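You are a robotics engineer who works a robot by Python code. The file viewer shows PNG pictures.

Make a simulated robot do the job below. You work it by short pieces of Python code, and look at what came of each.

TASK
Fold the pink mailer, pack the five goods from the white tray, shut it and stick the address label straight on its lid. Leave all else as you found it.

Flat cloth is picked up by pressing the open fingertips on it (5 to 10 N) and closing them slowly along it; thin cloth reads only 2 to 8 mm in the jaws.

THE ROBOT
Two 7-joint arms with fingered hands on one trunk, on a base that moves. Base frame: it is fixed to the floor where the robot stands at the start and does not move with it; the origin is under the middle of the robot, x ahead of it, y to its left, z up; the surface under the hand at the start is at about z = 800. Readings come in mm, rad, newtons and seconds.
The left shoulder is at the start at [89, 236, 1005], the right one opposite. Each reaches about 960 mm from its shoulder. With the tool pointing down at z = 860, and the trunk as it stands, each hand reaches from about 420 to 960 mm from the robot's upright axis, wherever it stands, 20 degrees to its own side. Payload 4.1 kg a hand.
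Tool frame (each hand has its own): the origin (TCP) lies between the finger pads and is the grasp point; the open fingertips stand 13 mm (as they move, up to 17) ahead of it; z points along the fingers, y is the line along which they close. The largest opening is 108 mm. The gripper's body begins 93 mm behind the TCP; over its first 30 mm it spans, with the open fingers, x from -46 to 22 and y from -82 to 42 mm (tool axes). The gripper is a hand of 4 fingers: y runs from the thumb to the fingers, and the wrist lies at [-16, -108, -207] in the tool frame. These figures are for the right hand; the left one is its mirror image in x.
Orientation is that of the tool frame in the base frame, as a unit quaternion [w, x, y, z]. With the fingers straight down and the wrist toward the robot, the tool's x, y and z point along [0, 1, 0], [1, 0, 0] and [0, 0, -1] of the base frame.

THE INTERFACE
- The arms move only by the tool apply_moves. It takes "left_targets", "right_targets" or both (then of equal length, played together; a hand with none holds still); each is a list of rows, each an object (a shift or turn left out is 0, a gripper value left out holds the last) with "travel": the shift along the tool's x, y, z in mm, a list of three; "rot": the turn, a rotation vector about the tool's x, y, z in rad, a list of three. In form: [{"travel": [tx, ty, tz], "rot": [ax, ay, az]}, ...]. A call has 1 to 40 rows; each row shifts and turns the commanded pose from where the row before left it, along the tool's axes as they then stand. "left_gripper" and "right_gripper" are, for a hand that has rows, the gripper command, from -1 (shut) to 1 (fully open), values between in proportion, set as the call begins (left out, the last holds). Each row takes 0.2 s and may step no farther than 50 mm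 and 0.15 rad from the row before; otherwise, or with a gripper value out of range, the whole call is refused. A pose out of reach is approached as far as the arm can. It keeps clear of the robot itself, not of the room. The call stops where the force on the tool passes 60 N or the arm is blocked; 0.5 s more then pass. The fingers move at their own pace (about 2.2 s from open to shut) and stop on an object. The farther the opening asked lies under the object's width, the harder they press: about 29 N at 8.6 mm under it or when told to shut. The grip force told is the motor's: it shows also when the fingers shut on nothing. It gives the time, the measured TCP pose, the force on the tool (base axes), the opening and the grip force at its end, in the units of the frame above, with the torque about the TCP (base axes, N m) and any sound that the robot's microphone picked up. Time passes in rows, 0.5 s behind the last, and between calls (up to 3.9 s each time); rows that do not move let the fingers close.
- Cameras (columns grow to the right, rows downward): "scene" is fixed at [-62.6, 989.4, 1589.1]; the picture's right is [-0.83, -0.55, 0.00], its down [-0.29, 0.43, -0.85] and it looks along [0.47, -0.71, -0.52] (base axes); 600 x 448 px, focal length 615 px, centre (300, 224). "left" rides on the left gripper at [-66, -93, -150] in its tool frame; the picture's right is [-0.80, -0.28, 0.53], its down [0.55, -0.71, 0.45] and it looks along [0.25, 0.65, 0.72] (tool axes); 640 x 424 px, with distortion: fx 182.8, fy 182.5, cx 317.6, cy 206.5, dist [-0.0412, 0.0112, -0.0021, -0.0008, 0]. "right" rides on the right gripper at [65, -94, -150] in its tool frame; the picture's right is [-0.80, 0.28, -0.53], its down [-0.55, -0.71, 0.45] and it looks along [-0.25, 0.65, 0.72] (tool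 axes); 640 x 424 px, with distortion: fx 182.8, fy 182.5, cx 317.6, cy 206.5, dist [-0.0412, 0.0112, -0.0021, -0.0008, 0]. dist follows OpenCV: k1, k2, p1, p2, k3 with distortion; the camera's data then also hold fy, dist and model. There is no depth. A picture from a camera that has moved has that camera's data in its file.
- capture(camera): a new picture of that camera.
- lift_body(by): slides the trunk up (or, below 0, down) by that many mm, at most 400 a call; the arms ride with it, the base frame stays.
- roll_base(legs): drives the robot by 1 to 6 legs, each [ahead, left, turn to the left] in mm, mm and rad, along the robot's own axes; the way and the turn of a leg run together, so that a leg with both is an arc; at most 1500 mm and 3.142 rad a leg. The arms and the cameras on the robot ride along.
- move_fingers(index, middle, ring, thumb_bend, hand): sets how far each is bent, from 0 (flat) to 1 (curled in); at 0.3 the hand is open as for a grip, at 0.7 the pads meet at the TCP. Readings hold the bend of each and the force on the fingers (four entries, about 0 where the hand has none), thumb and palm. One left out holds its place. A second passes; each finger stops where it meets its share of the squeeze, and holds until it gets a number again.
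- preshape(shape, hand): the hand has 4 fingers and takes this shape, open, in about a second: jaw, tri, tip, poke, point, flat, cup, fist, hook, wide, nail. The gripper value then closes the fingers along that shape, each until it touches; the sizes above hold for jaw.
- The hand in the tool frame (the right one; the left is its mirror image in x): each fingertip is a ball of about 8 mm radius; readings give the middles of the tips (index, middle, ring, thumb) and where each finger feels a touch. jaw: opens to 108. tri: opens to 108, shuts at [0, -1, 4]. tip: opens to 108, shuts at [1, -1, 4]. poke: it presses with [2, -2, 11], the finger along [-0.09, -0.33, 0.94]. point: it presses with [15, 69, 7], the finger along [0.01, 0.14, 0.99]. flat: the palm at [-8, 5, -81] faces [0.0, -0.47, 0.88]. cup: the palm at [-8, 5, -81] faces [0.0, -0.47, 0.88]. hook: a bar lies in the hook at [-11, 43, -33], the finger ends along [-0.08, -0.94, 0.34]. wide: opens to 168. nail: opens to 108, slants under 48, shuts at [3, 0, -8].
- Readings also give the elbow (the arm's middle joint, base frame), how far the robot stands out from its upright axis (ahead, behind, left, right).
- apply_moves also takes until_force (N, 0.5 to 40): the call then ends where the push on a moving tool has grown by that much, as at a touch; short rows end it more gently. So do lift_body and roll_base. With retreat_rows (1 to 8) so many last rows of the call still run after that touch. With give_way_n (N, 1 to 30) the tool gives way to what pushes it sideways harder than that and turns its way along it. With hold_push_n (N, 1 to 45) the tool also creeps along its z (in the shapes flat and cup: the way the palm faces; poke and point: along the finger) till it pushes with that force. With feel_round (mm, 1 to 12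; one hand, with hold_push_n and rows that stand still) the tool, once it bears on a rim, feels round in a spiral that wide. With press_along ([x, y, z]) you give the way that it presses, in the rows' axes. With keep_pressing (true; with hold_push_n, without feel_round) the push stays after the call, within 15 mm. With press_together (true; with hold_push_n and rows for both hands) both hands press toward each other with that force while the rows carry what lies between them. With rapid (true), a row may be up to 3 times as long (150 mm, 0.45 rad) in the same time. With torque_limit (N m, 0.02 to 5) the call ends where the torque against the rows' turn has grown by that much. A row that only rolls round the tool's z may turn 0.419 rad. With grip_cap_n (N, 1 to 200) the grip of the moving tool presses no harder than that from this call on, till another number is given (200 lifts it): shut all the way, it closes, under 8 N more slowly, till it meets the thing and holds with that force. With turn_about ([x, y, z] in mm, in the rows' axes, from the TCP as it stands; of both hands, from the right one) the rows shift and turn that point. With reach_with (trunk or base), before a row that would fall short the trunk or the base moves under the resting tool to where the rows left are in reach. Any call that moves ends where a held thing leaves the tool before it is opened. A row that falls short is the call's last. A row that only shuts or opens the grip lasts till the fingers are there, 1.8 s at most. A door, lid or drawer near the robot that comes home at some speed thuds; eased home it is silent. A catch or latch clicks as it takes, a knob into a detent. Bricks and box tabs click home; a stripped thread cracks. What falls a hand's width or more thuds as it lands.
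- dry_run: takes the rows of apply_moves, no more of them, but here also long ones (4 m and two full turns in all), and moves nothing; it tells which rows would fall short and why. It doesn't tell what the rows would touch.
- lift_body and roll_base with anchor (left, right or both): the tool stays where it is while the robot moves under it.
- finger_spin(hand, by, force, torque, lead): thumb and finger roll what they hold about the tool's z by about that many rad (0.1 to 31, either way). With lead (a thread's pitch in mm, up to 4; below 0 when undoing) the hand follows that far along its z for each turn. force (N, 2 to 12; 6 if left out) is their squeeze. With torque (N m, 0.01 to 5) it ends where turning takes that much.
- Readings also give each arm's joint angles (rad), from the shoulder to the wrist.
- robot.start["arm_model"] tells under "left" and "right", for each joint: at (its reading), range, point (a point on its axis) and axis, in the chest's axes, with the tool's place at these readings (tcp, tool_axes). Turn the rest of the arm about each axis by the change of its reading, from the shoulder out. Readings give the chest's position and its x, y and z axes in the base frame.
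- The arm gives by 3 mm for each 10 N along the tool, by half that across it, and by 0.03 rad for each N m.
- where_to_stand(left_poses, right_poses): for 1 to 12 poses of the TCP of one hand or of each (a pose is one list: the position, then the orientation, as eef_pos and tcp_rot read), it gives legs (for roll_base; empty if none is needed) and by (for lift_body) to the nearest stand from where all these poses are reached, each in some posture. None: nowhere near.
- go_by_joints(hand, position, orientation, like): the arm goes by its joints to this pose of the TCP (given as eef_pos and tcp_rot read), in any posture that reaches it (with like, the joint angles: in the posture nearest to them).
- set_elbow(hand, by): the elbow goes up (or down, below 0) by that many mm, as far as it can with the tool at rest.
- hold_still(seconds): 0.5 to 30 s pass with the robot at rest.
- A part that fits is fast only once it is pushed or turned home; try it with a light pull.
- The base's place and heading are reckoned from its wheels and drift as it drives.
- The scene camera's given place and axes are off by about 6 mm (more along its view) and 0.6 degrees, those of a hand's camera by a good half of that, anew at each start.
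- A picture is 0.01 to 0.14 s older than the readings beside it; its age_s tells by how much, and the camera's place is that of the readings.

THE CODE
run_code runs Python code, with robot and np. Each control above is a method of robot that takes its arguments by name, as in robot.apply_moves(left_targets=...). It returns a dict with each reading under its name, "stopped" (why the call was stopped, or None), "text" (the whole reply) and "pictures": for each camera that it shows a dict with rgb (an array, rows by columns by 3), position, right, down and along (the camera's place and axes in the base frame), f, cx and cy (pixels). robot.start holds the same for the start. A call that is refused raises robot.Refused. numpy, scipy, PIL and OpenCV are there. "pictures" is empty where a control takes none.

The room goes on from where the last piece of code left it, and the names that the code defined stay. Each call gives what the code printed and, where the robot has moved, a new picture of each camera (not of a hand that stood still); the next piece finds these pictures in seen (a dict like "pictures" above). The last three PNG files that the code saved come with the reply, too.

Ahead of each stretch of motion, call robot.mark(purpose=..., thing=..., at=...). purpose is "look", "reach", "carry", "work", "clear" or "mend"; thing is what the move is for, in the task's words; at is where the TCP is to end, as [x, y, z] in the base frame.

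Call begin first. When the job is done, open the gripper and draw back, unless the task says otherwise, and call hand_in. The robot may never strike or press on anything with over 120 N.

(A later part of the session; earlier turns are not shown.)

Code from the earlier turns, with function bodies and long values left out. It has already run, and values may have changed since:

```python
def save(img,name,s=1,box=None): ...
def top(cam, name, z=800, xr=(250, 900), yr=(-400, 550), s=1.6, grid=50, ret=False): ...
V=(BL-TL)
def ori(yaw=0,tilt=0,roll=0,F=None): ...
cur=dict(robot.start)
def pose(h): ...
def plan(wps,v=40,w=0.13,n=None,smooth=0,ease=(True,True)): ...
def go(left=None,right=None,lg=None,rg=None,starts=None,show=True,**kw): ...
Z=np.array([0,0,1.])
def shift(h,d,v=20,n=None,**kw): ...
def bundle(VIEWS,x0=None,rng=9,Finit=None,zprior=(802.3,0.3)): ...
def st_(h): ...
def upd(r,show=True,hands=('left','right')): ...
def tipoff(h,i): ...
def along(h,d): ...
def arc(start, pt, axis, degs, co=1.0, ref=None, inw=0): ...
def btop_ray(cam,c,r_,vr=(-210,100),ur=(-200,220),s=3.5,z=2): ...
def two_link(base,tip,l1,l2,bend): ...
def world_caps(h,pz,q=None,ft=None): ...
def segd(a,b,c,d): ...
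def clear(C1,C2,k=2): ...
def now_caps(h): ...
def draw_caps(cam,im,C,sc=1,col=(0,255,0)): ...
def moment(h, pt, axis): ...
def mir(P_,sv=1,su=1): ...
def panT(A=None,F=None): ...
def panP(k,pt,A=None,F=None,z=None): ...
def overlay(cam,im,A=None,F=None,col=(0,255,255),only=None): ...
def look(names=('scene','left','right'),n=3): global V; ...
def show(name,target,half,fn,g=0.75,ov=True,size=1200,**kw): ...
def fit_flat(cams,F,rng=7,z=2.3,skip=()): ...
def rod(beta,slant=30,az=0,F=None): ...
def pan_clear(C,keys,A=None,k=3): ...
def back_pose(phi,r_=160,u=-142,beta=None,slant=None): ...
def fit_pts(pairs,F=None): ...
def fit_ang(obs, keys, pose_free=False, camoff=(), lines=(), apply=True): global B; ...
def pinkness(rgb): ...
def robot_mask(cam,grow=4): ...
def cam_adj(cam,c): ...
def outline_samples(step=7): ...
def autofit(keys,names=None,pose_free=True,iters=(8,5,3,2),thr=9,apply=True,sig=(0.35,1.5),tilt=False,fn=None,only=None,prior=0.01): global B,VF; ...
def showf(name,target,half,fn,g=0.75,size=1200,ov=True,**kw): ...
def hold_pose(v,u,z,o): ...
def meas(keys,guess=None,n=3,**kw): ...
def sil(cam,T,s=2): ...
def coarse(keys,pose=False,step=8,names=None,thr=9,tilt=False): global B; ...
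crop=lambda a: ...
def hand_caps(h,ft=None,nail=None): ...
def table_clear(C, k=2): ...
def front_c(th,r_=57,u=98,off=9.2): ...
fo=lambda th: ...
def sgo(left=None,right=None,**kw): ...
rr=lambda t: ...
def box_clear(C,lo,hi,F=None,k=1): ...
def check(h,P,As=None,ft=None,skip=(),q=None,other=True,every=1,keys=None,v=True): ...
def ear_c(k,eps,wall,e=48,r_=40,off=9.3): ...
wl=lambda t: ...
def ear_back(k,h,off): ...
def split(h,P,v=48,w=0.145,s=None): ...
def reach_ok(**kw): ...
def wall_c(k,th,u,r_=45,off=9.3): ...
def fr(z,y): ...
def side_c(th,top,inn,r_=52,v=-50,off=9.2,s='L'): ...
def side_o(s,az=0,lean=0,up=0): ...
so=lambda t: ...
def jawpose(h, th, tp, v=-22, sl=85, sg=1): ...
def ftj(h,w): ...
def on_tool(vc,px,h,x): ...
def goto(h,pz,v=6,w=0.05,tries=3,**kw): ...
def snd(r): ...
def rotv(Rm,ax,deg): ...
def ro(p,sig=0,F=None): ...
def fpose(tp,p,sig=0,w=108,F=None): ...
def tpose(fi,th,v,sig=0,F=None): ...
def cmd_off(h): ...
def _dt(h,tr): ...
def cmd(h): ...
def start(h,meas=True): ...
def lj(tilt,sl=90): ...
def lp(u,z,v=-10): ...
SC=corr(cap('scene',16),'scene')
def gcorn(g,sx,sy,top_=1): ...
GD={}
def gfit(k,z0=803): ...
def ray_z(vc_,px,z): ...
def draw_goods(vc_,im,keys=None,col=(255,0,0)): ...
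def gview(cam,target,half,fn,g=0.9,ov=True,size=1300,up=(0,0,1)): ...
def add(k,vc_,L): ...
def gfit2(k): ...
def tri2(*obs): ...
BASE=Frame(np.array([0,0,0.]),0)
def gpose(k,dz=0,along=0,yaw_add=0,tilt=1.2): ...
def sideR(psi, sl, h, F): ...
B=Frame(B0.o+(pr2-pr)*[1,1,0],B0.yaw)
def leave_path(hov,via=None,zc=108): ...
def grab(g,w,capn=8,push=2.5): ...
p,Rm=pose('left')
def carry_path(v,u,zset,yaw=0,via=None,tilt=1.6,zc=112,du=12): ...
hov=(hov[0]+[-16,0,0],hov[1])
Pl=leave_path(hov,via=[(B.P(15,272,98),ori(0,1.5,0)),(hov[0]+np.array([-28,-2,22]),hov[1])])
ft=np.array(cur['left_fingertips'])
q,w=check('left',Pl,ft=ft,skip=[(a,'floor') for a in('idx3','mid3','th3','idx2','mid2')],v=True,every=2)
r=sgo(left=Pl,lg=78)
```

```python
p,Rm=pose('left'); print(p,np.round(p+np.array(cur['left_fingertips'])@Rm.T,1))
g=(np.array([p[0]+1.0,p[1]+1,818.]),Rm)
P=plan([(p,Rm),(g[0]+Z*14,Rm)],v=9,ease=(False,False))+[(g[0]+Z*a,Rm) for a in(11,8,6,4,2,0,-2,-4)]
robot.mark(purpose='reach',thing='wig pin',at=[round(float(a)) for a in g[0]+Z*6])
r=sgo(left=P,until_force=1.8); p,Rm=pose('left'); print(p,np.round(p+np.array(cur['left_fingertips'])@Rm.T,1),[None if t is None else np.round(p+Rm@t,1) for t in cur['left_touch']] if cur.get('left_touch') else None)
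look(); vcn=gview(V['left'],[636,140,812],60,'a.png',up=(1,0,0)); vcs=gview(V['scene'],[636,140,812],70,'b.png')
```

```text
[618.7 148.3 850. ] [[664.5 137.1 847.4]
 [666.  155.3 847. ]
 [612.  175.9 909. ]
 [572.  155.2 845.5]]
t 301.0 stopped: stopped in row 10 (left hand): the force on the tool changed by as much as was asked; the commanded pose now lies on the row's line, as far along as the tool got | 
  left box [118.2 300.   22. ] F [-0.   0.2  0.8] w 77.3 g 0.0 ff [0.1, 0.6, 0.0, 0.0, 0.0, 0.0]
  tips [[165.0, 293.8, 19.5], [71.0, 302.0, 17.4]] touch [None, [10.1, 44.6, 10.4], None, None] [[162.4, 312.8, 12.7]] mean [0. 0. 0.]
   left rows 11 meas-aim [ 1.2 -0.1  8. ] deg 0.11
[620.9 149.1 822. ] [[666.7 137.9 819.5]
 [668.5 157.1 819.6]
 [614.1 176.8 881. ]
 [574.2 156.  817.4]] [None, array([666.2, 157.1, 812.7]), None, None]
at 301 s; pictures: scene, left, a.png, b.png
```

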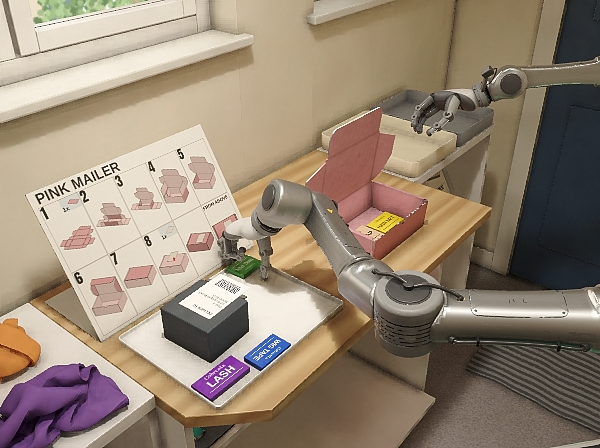

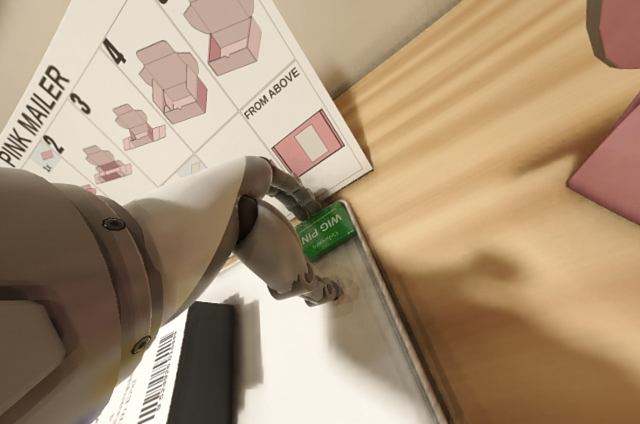

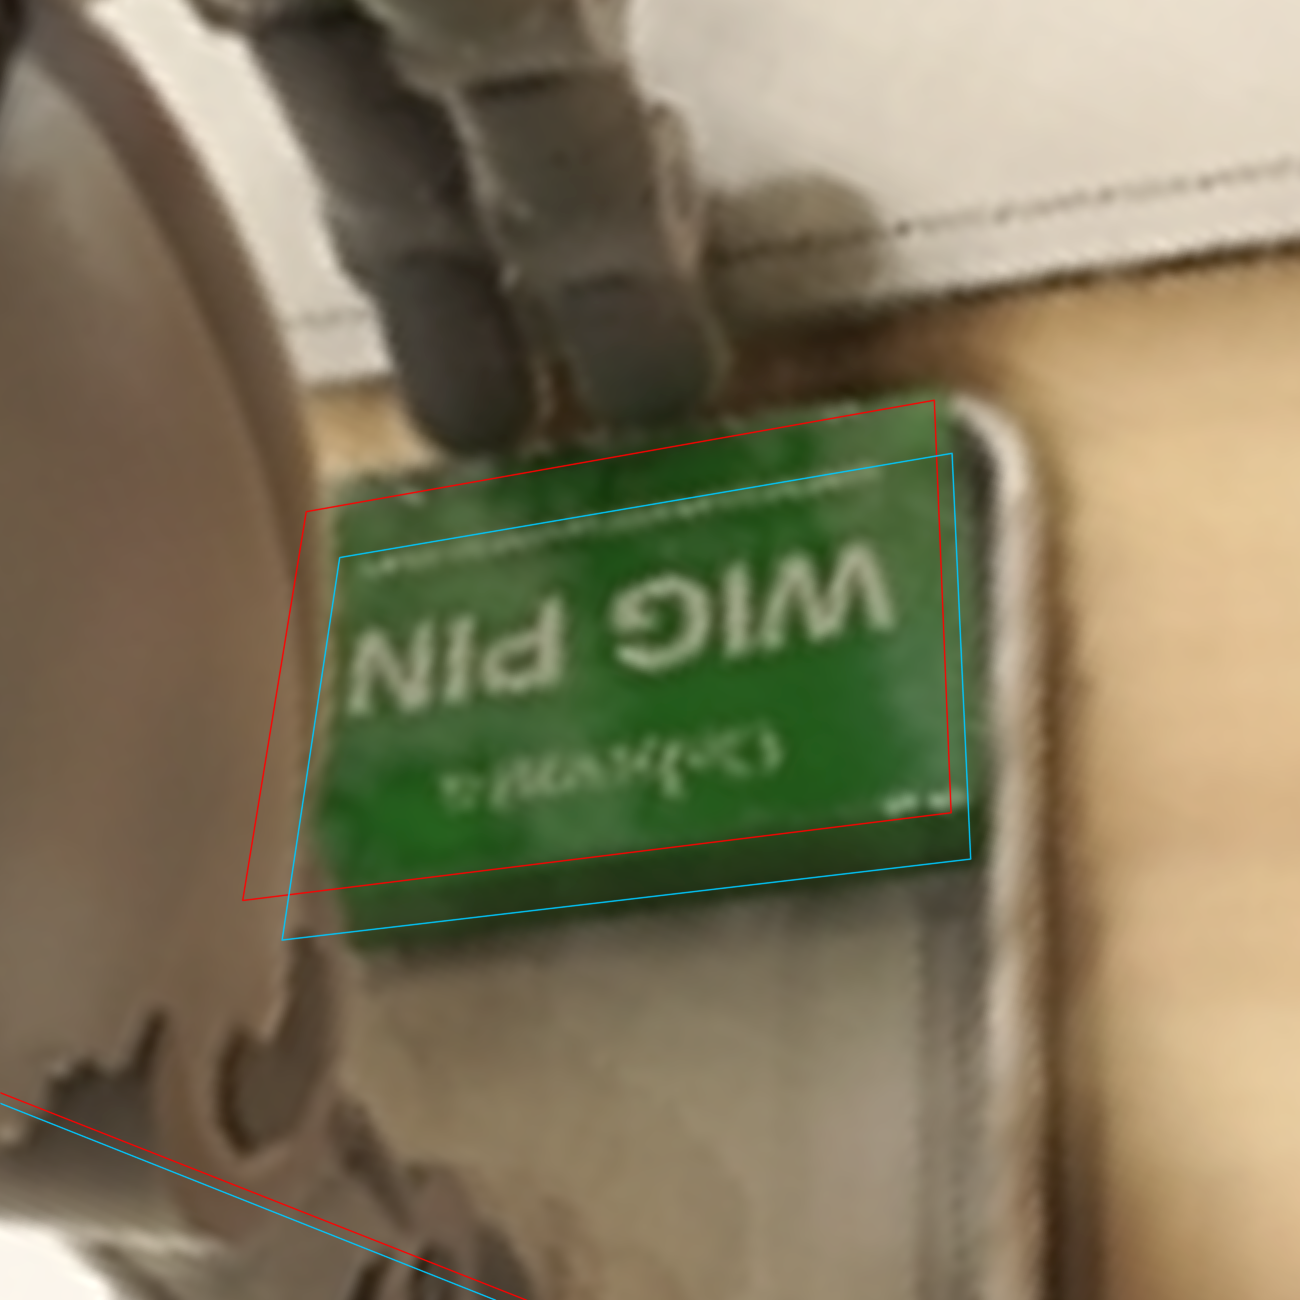

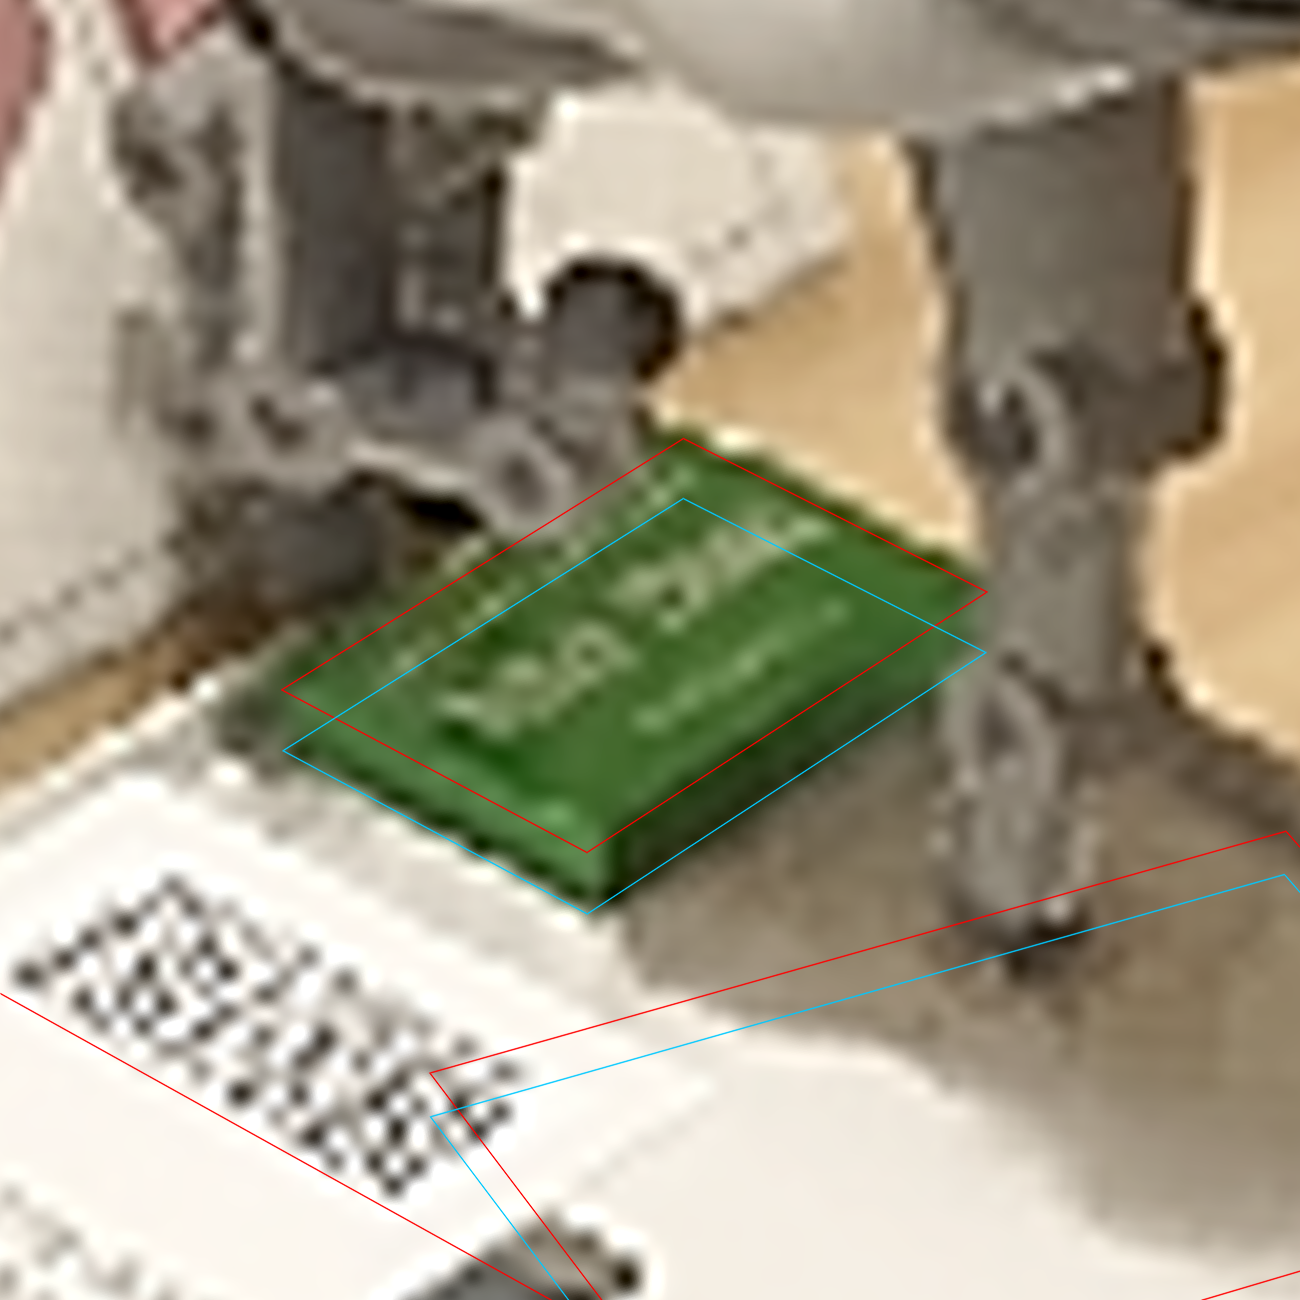

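```python
p,Rm=pose('left'); ey=Rm[:,1]*[1,1,0]; ex=Rm[:,0]*[1,1,0]
P=[(p+Z*dz-ey*a+ex*b,Rm) for a,b,dz in((1.5,0,1.6),(7,0,1.6),(13,0.7,0.6),(17,1.3,-2.2),(18,1.5,-4.2))]
robot.mark(purpose='reach',thing='wig pin',at=[round(float(a)) for a in P[-1][0]])
r=sgo(left=P,lg=64); print(cur['left_eef_pos'],cur.get('left_touch'))
if r['stopped'] is None and abs(cur['left_contact_force'][2])<8:
    p,Rm=pose('left'); r=go(left=[(p,Rm)]*3,lg=0,grip_cap_n=8,hold_push_n=2.5,starts={'left':(p,Rm)})
    print(cur['left_eef_pos'],cur['left_fingertips'],cur.get('left_touch'))
look(); vcn=gview(V['left'],[616,145,812],70,'a.png',up=(1,0,0))
```

```text
t 302.4 stopped: None | 
  left box [103.5 299.   21.5] F [ 6.8 -1.1  5.4] w 68.4 g 0.1 ff [0.1, 9.6, 0.1, 0.0, 0.0, 0.1]
  tips [[144.5, 292.8, 19.2], [64.1, 300.3, 17.8]] touch [None, [11.1, 50.3, 11.9], None, None] [[153.5, 312.9, 11.4]] mean [0. 0. 0.]
   left rows 5 meas-aim [ 3.4 -1.5  3.7] deg 0.72
[606.2, 149.6, 821.5] [None, [11.1, 50.3, 11.9], None, None]
t 304.9 stopped: None | 
  left box [101.5 299.2  22.1] F [ 3.2 -1.8  3.1] w 50.7 g 7.8 ff [5.0, 5.2, 0.0, 0.1, 4.5, 0.0]
  tips [[129.4, 291.4, 19.8], [74.0, 298.7, 19.4]] touch [[-8.7, 21.7, 7.1], [11.6, 46.0, 11.9], None, [2.0, -21.9, 5.3]] [[123.9, 291.7, 15.7], [147.1, 313.4, 11.7], [79.7, 299.9, 16.1]] mean [ 2.61 -1.    2.82]
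   left rows 3 meas-aim [-2.   0.2  0.6] deg 0.3
[604.2, 150.0, 822.1] [[-9.4, 27.3, 3.2], [9.1, 46.0, 3.5], [27.3, -4.8, -69.6], [1.2, -27.6, 1.8]] [[-8.7, 21.7, 7.1], [11.6, 46.0, 11.9], None, [2.0, -21.9, 5.3]]
at 305 s; pictures: scene, left, a.png
```

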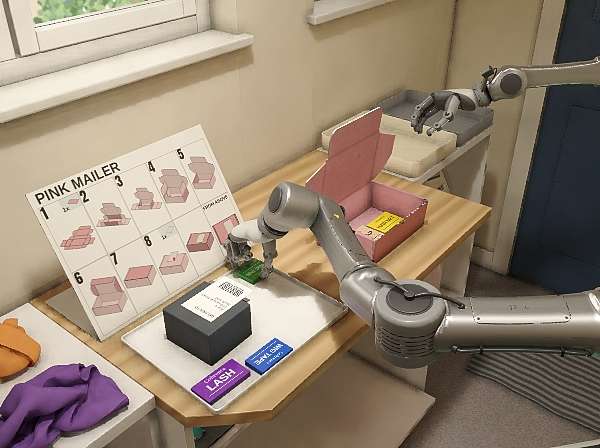

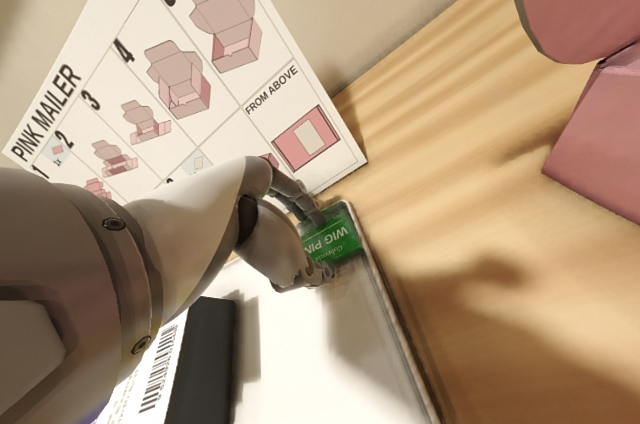

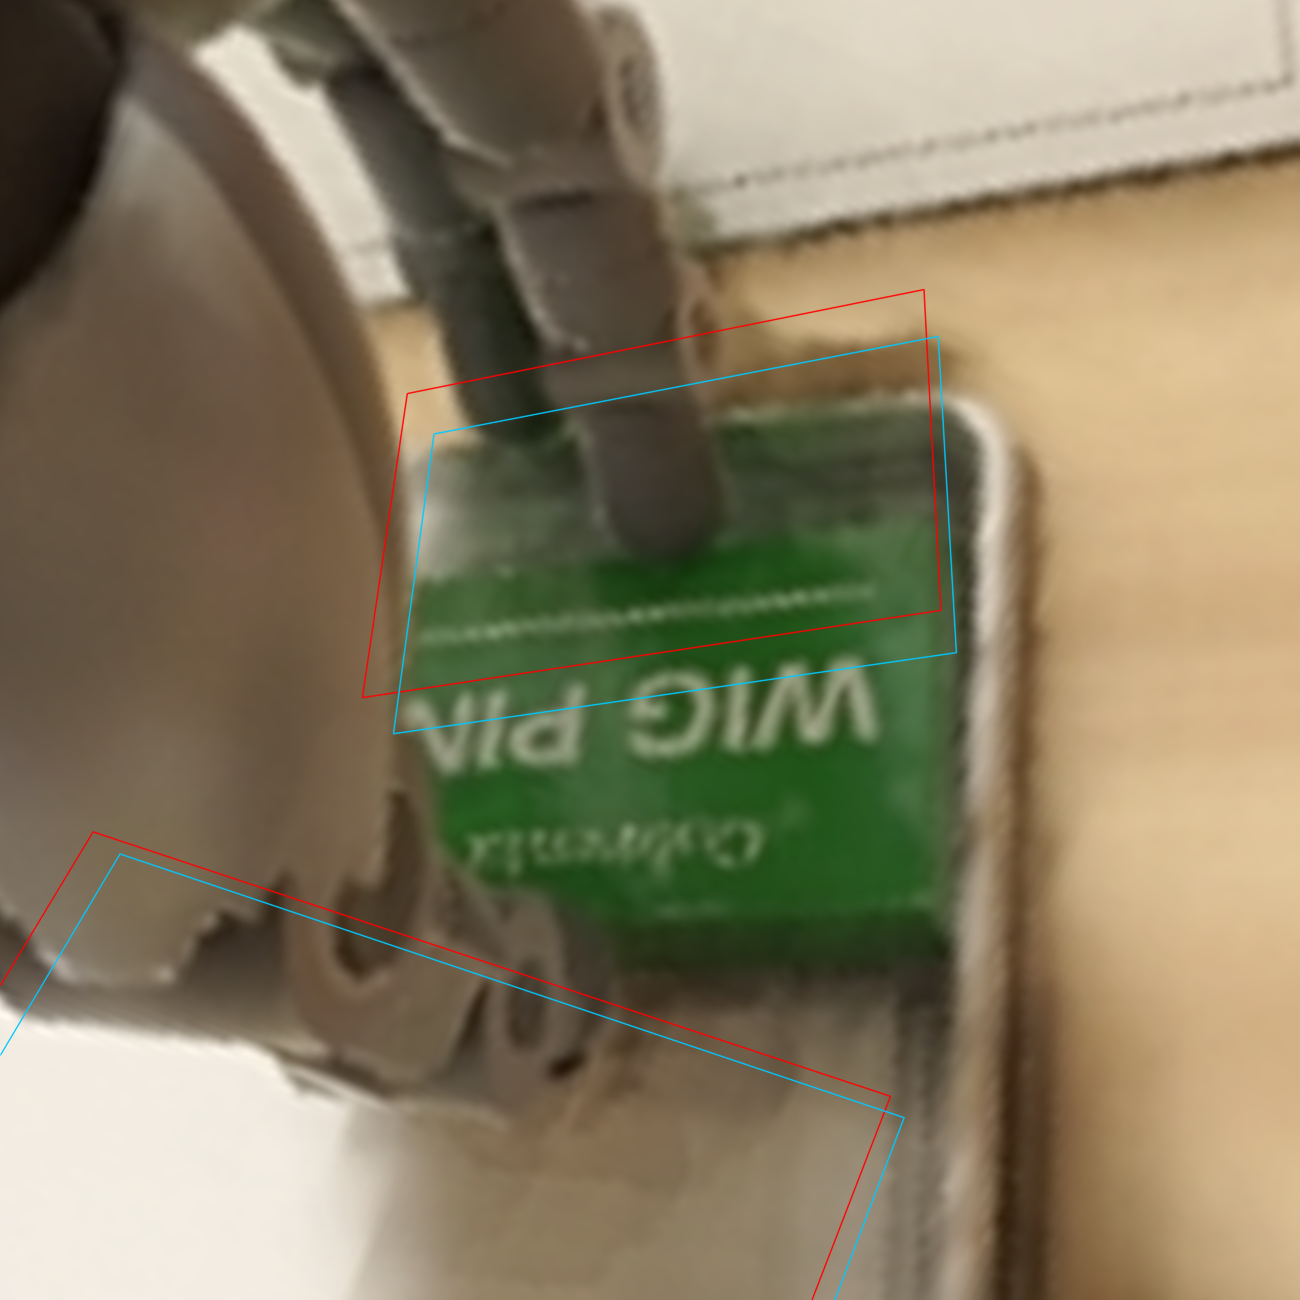

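```python
print(type(SC), SC.keys() if isinstance(SC,dict) else None)
a=top(SC,None,z=812,xr=(340,720),yr=(60,520),s=2.0,grid=50,ret=True); b=top(V['scene'],None,z=812,xr=(340,720),yr=(60,520),s=2.0,grid=50,ret=True)
save(np.hstack([a,b]),'a.png')
save((a.astype(float)*0.5+b*0.5).astype(np.uint8),'b.png')
```

```text
<class 'dict'> dict_keys(['position', 'right', 'down', 'along', 'f', 'cx', 'cy', 'age_s', 'rgb'])
at 305 s; pictures: a.png, b.png
```

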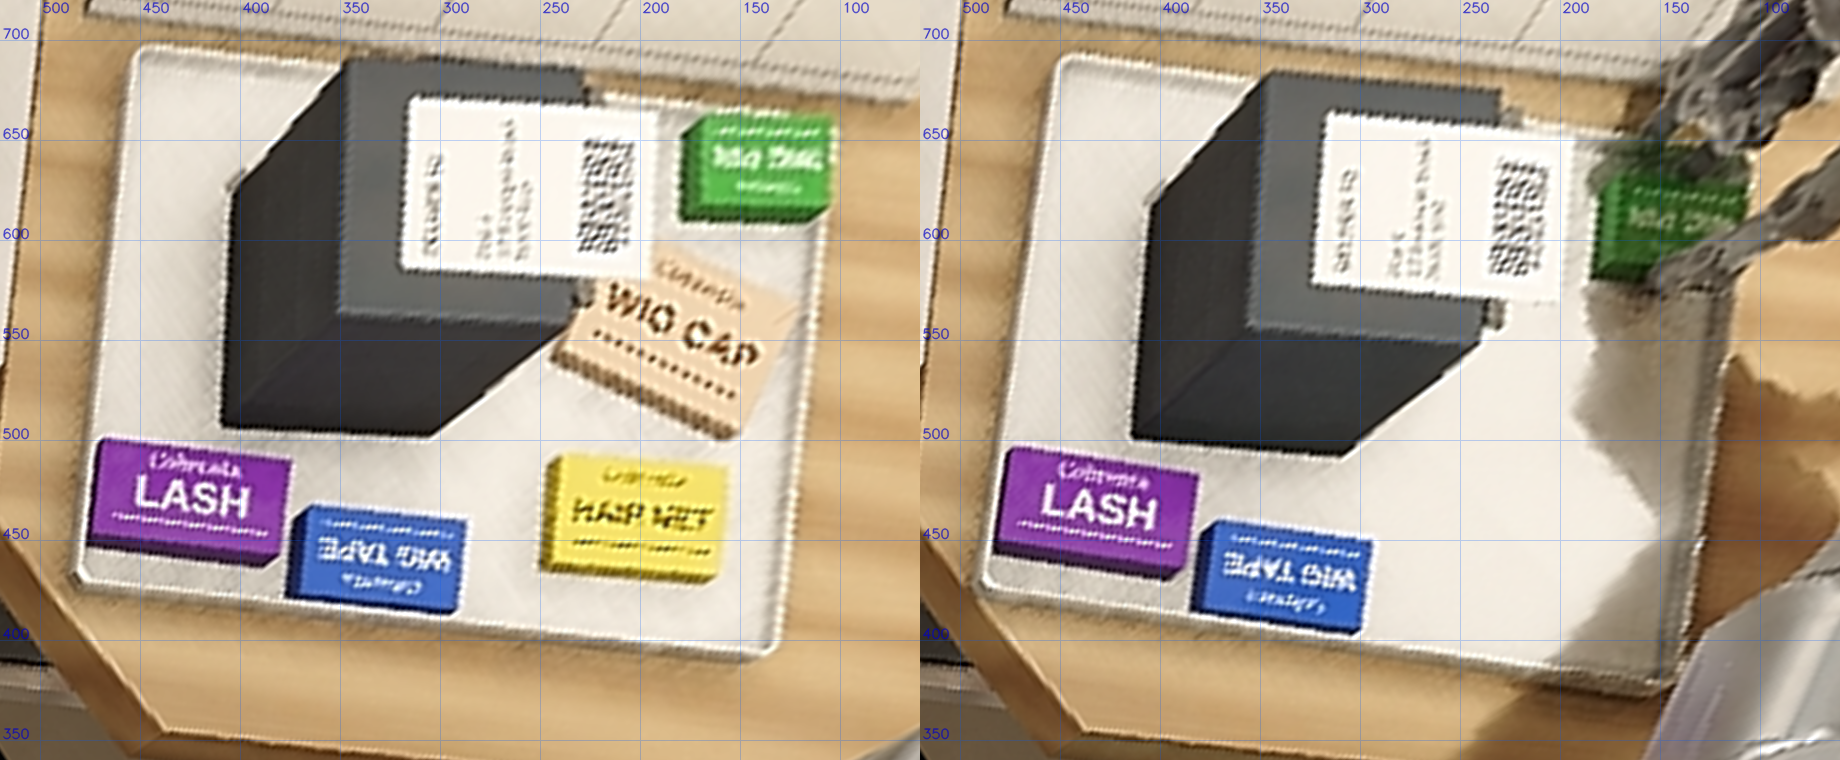

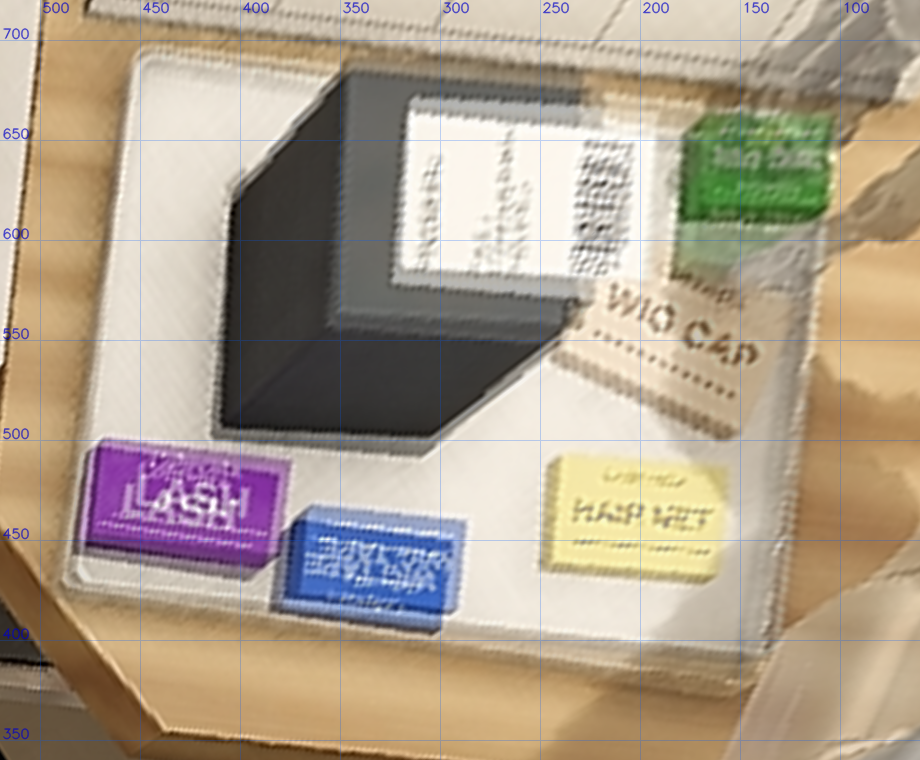

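```python
p,Rm=pose('left')
robot.mark(purpose='carry',thing='wig pin',at=[round(float(a)) for a in B.P(-2,-50,26)])
r=go(left=[(p+Z*a+np.array([1.0,0,0]),Rm) for a in(2,4,7,13)]); snd(r); print(cur['left_fingertips'],cur.get('left_touch'))
look(); vcn=gview(V['left'],[606,150,825],70,'a.png',up=(1,0,0)); vcs=gview(V['scene'],[606,150,825],70,'b.png',ov=False)
```

```text
t 306.2 stopped: None | 
  left box [103.1 299.   35.5] F [ 1.  -0.4 -1.1] w 38.7 g 8.6 ff [5.6, 0.1, 0.1, 0.0, 5.3, 0.0]
  tips [[128.0, 290.4, 31.4], [79.6, 300.3, 32.1]] touch [[-15.0, 23.3, 13.1], None, None, [0.9, -17.9, 5.7]] [[127.6, 285.4, 23.2], [85.4, 298.9, 29.3]] mean [0. 0. 0.]
   left rows 4 meas-aim [ 0.6 -0.2  0.4] deg 0.16
[[-10.1, 24.2, 4.9], [9.8, 34.8, 4.4], [26.7, -5.1, -70.5], [2.6, -23.5, 2.7]] [[-15.0, 23.3, 13.1], None, None, [0.9, -17.9, 5.7]]
at 306 s; pictures: scene, left, a.png, b.png
```

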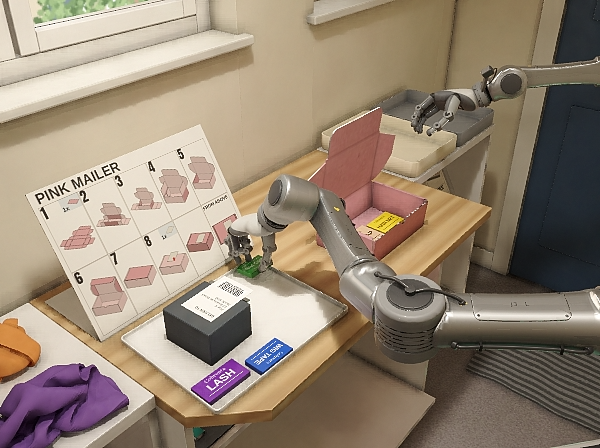

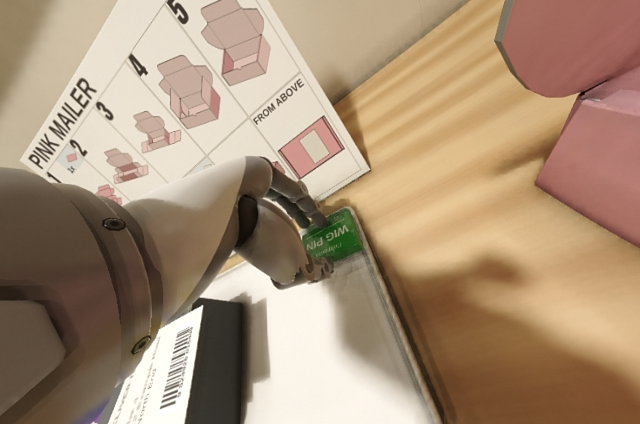

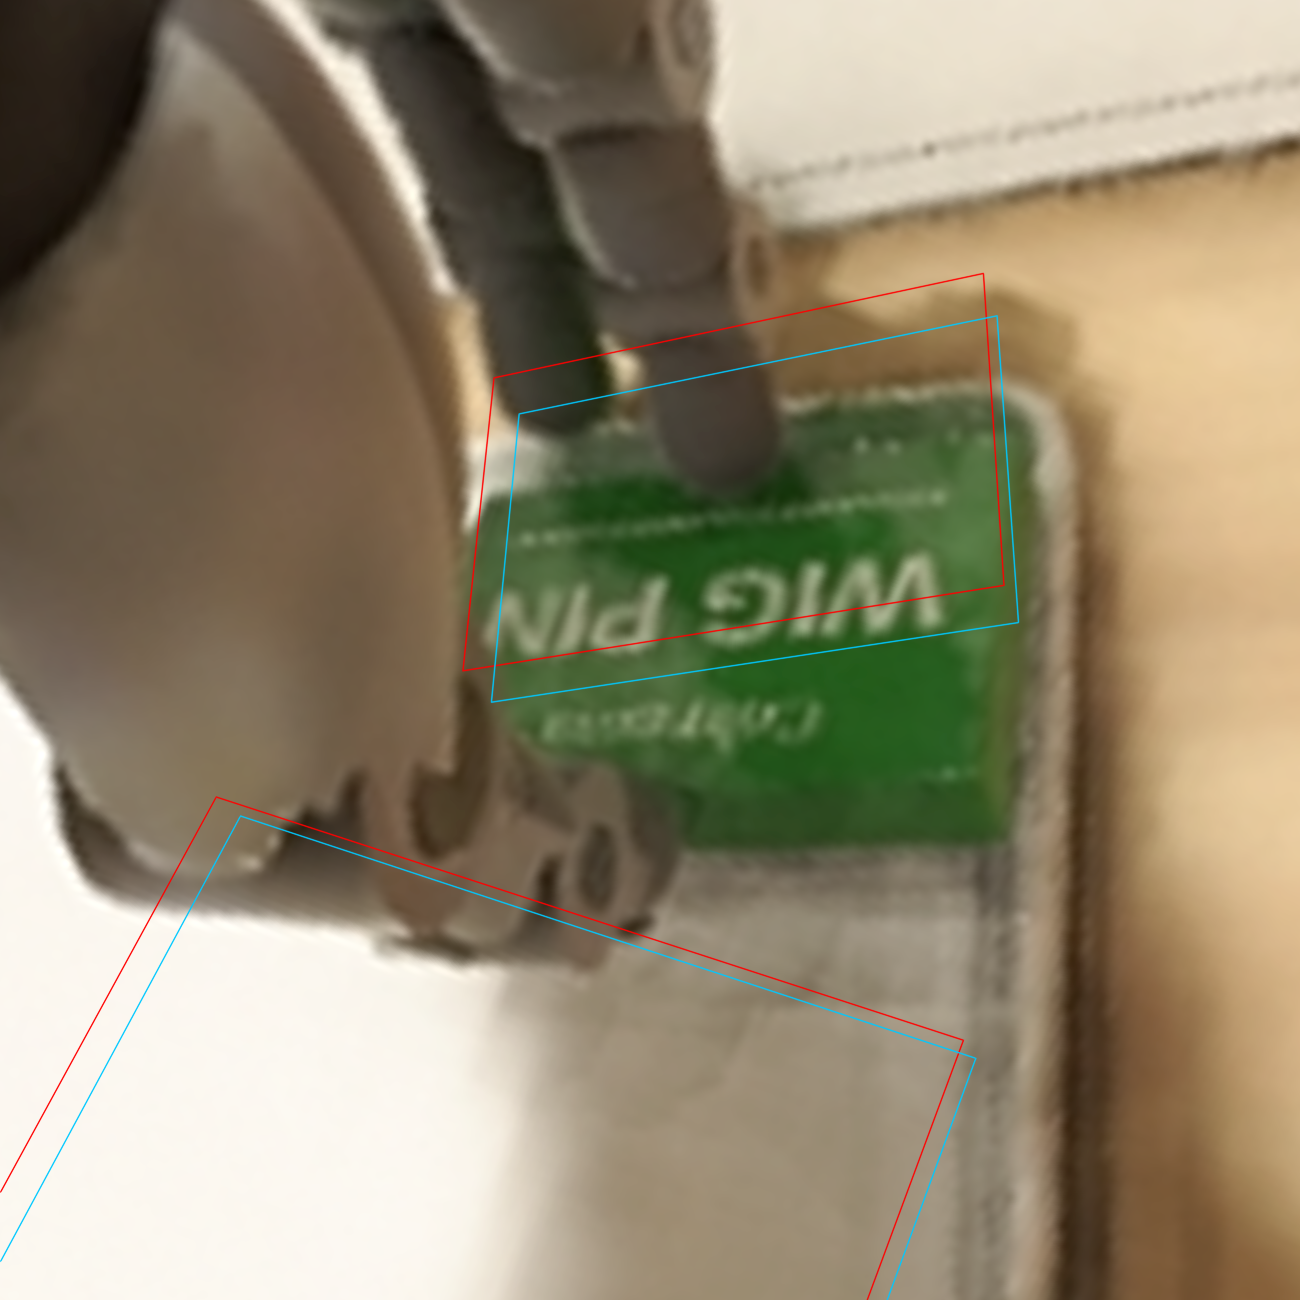

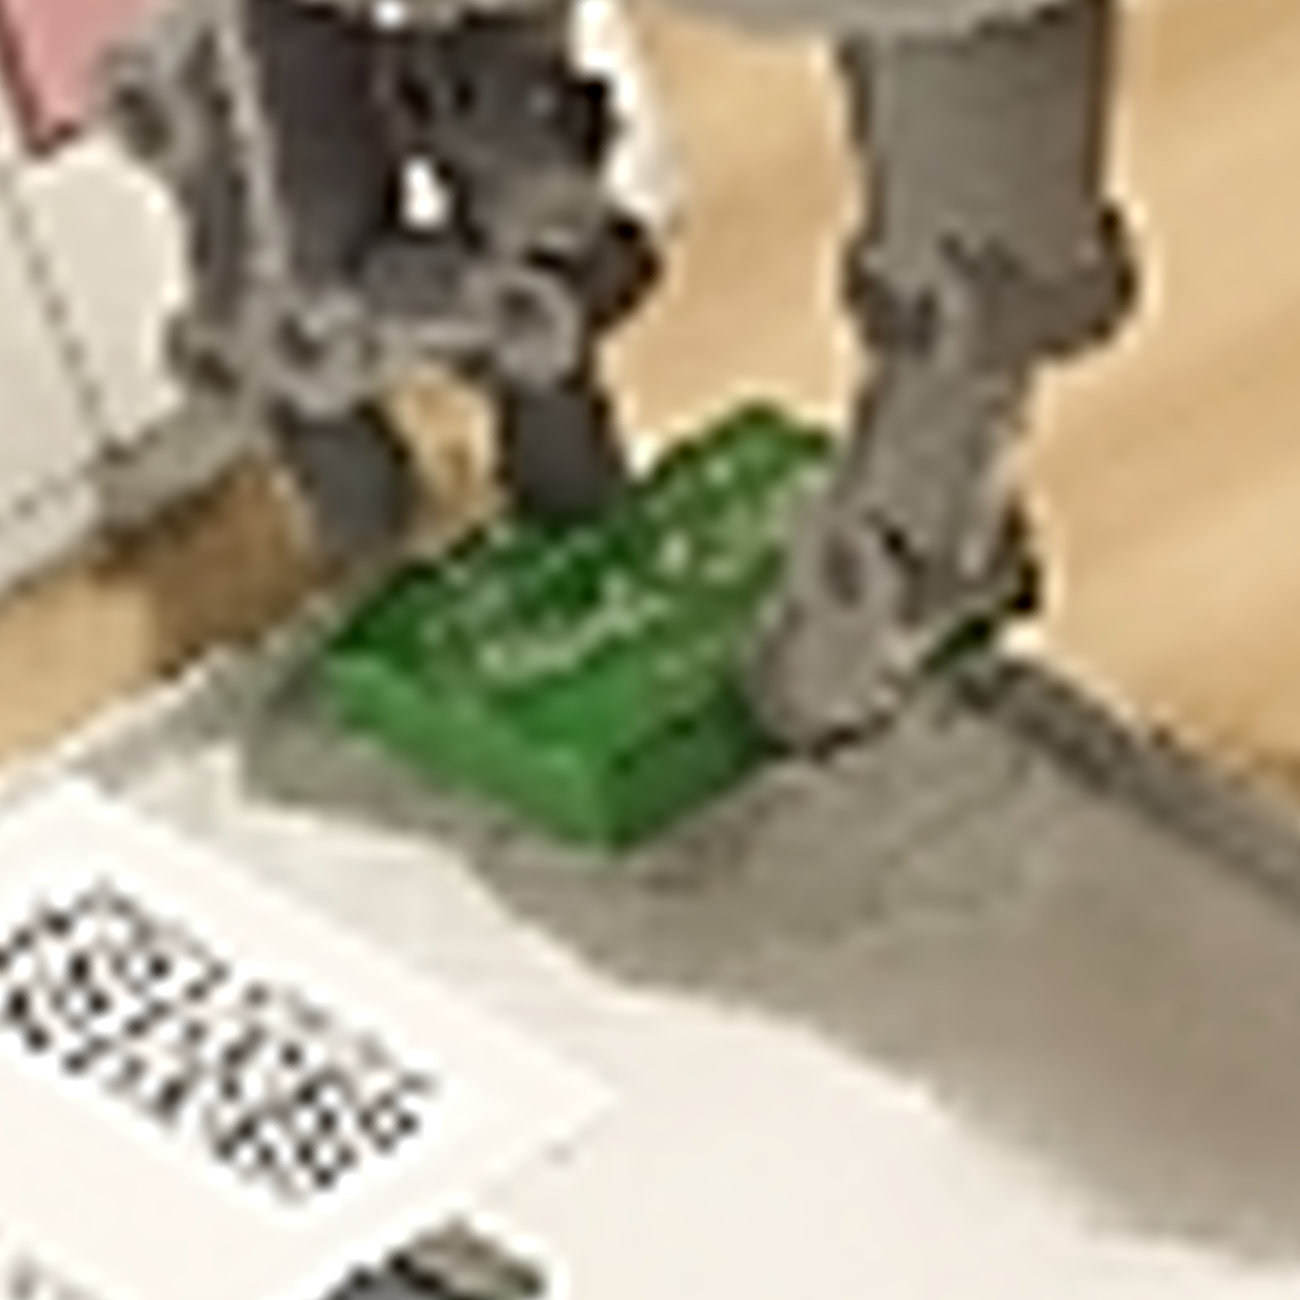

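```python
p,Rm=pose('left'); ey=Rm[:,1]*[1,1,0]; ex=Rm[:,0]*[1,1,0]
P=[(p+Z*dz-ey*a+ex*b,Rm) for a,b,dz in((3,1,0),(7,2.5,-2),(9,3,-5),(9,3,-7.5))]
robot.mark(purpose='mend',thing='wig pin',at=[round(float(a)) for a in P[-1][0]-Z*10])
r=go(left=P); print(cur['left_fingertips'],cur.get('left_touch'))
p,Rm=pose('left')
r=go(left=[(p,Rm),(p,Rm),(p-Z*1,Rm)],lg=64); print(cur['left_fingertips'],cur.get('left_touch'))
look(); vcn=gview(V['left'],[600,150,815],70,'a.png',up=(1,0,0),ov=False); vcs=gview(V['scene'],[600,150,815],70,'b.png',ov=False)
```

```text
t 307.5 stopped: None | 
  left box [ 93.6 300.7  27.9] F [ 0.4  0.4 -0.4] w 33.6 g 7.8 ff [6.9, 0.0, 0.0, 0.1, 6.1, 0.0]
  tips [[117.4, 292.0, 22.2], [69.6, 299.6, 23.5]] touch [[-13.5, 25.0, 13.7], None, None, [0.9, -18.8, 5.9]] [[119.7, 288.7, 15.0], [75.0, 300.5, 21.4]] mean [0. 0. 0.]
   left rows 4 meas-aim [-0.4 -0.8 -0.1] deg 0.0
[[-10.1, 23.1, 6.4], [10.1, 32.5, 4.6], [26.7, -5.1, -70.5], [0.3, -24.1, 3.7]] [[-13.5, 25.0, 13.7], None, None, [0.9, -18.8, 5.9]]
t 308.5 stopped: None | 
  left box [ 92.6 300.6  27.7] F [ 0.9 -1.6 -0.3] w 45.4 g 0.0 ff [0.0, 0.1, 0.0, 0.0, 0.0, 0.0]
  tips [[122.7, 292.0, 23.3], [63.7, 299.9, 23.2]] touch None [] mean [0. 0. 0.]
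   left rows 3 meas-aim [-1.  -0.1  0.8] deg 0.0
[[-10.3, 29.4, 5.3], [10.4, 37.8, 4.2], [26.6, -5.8, -70.0], [1.0, -29.0, 3.6]] None
at 309 s; pictures: scene, left, a.png, b.png
```

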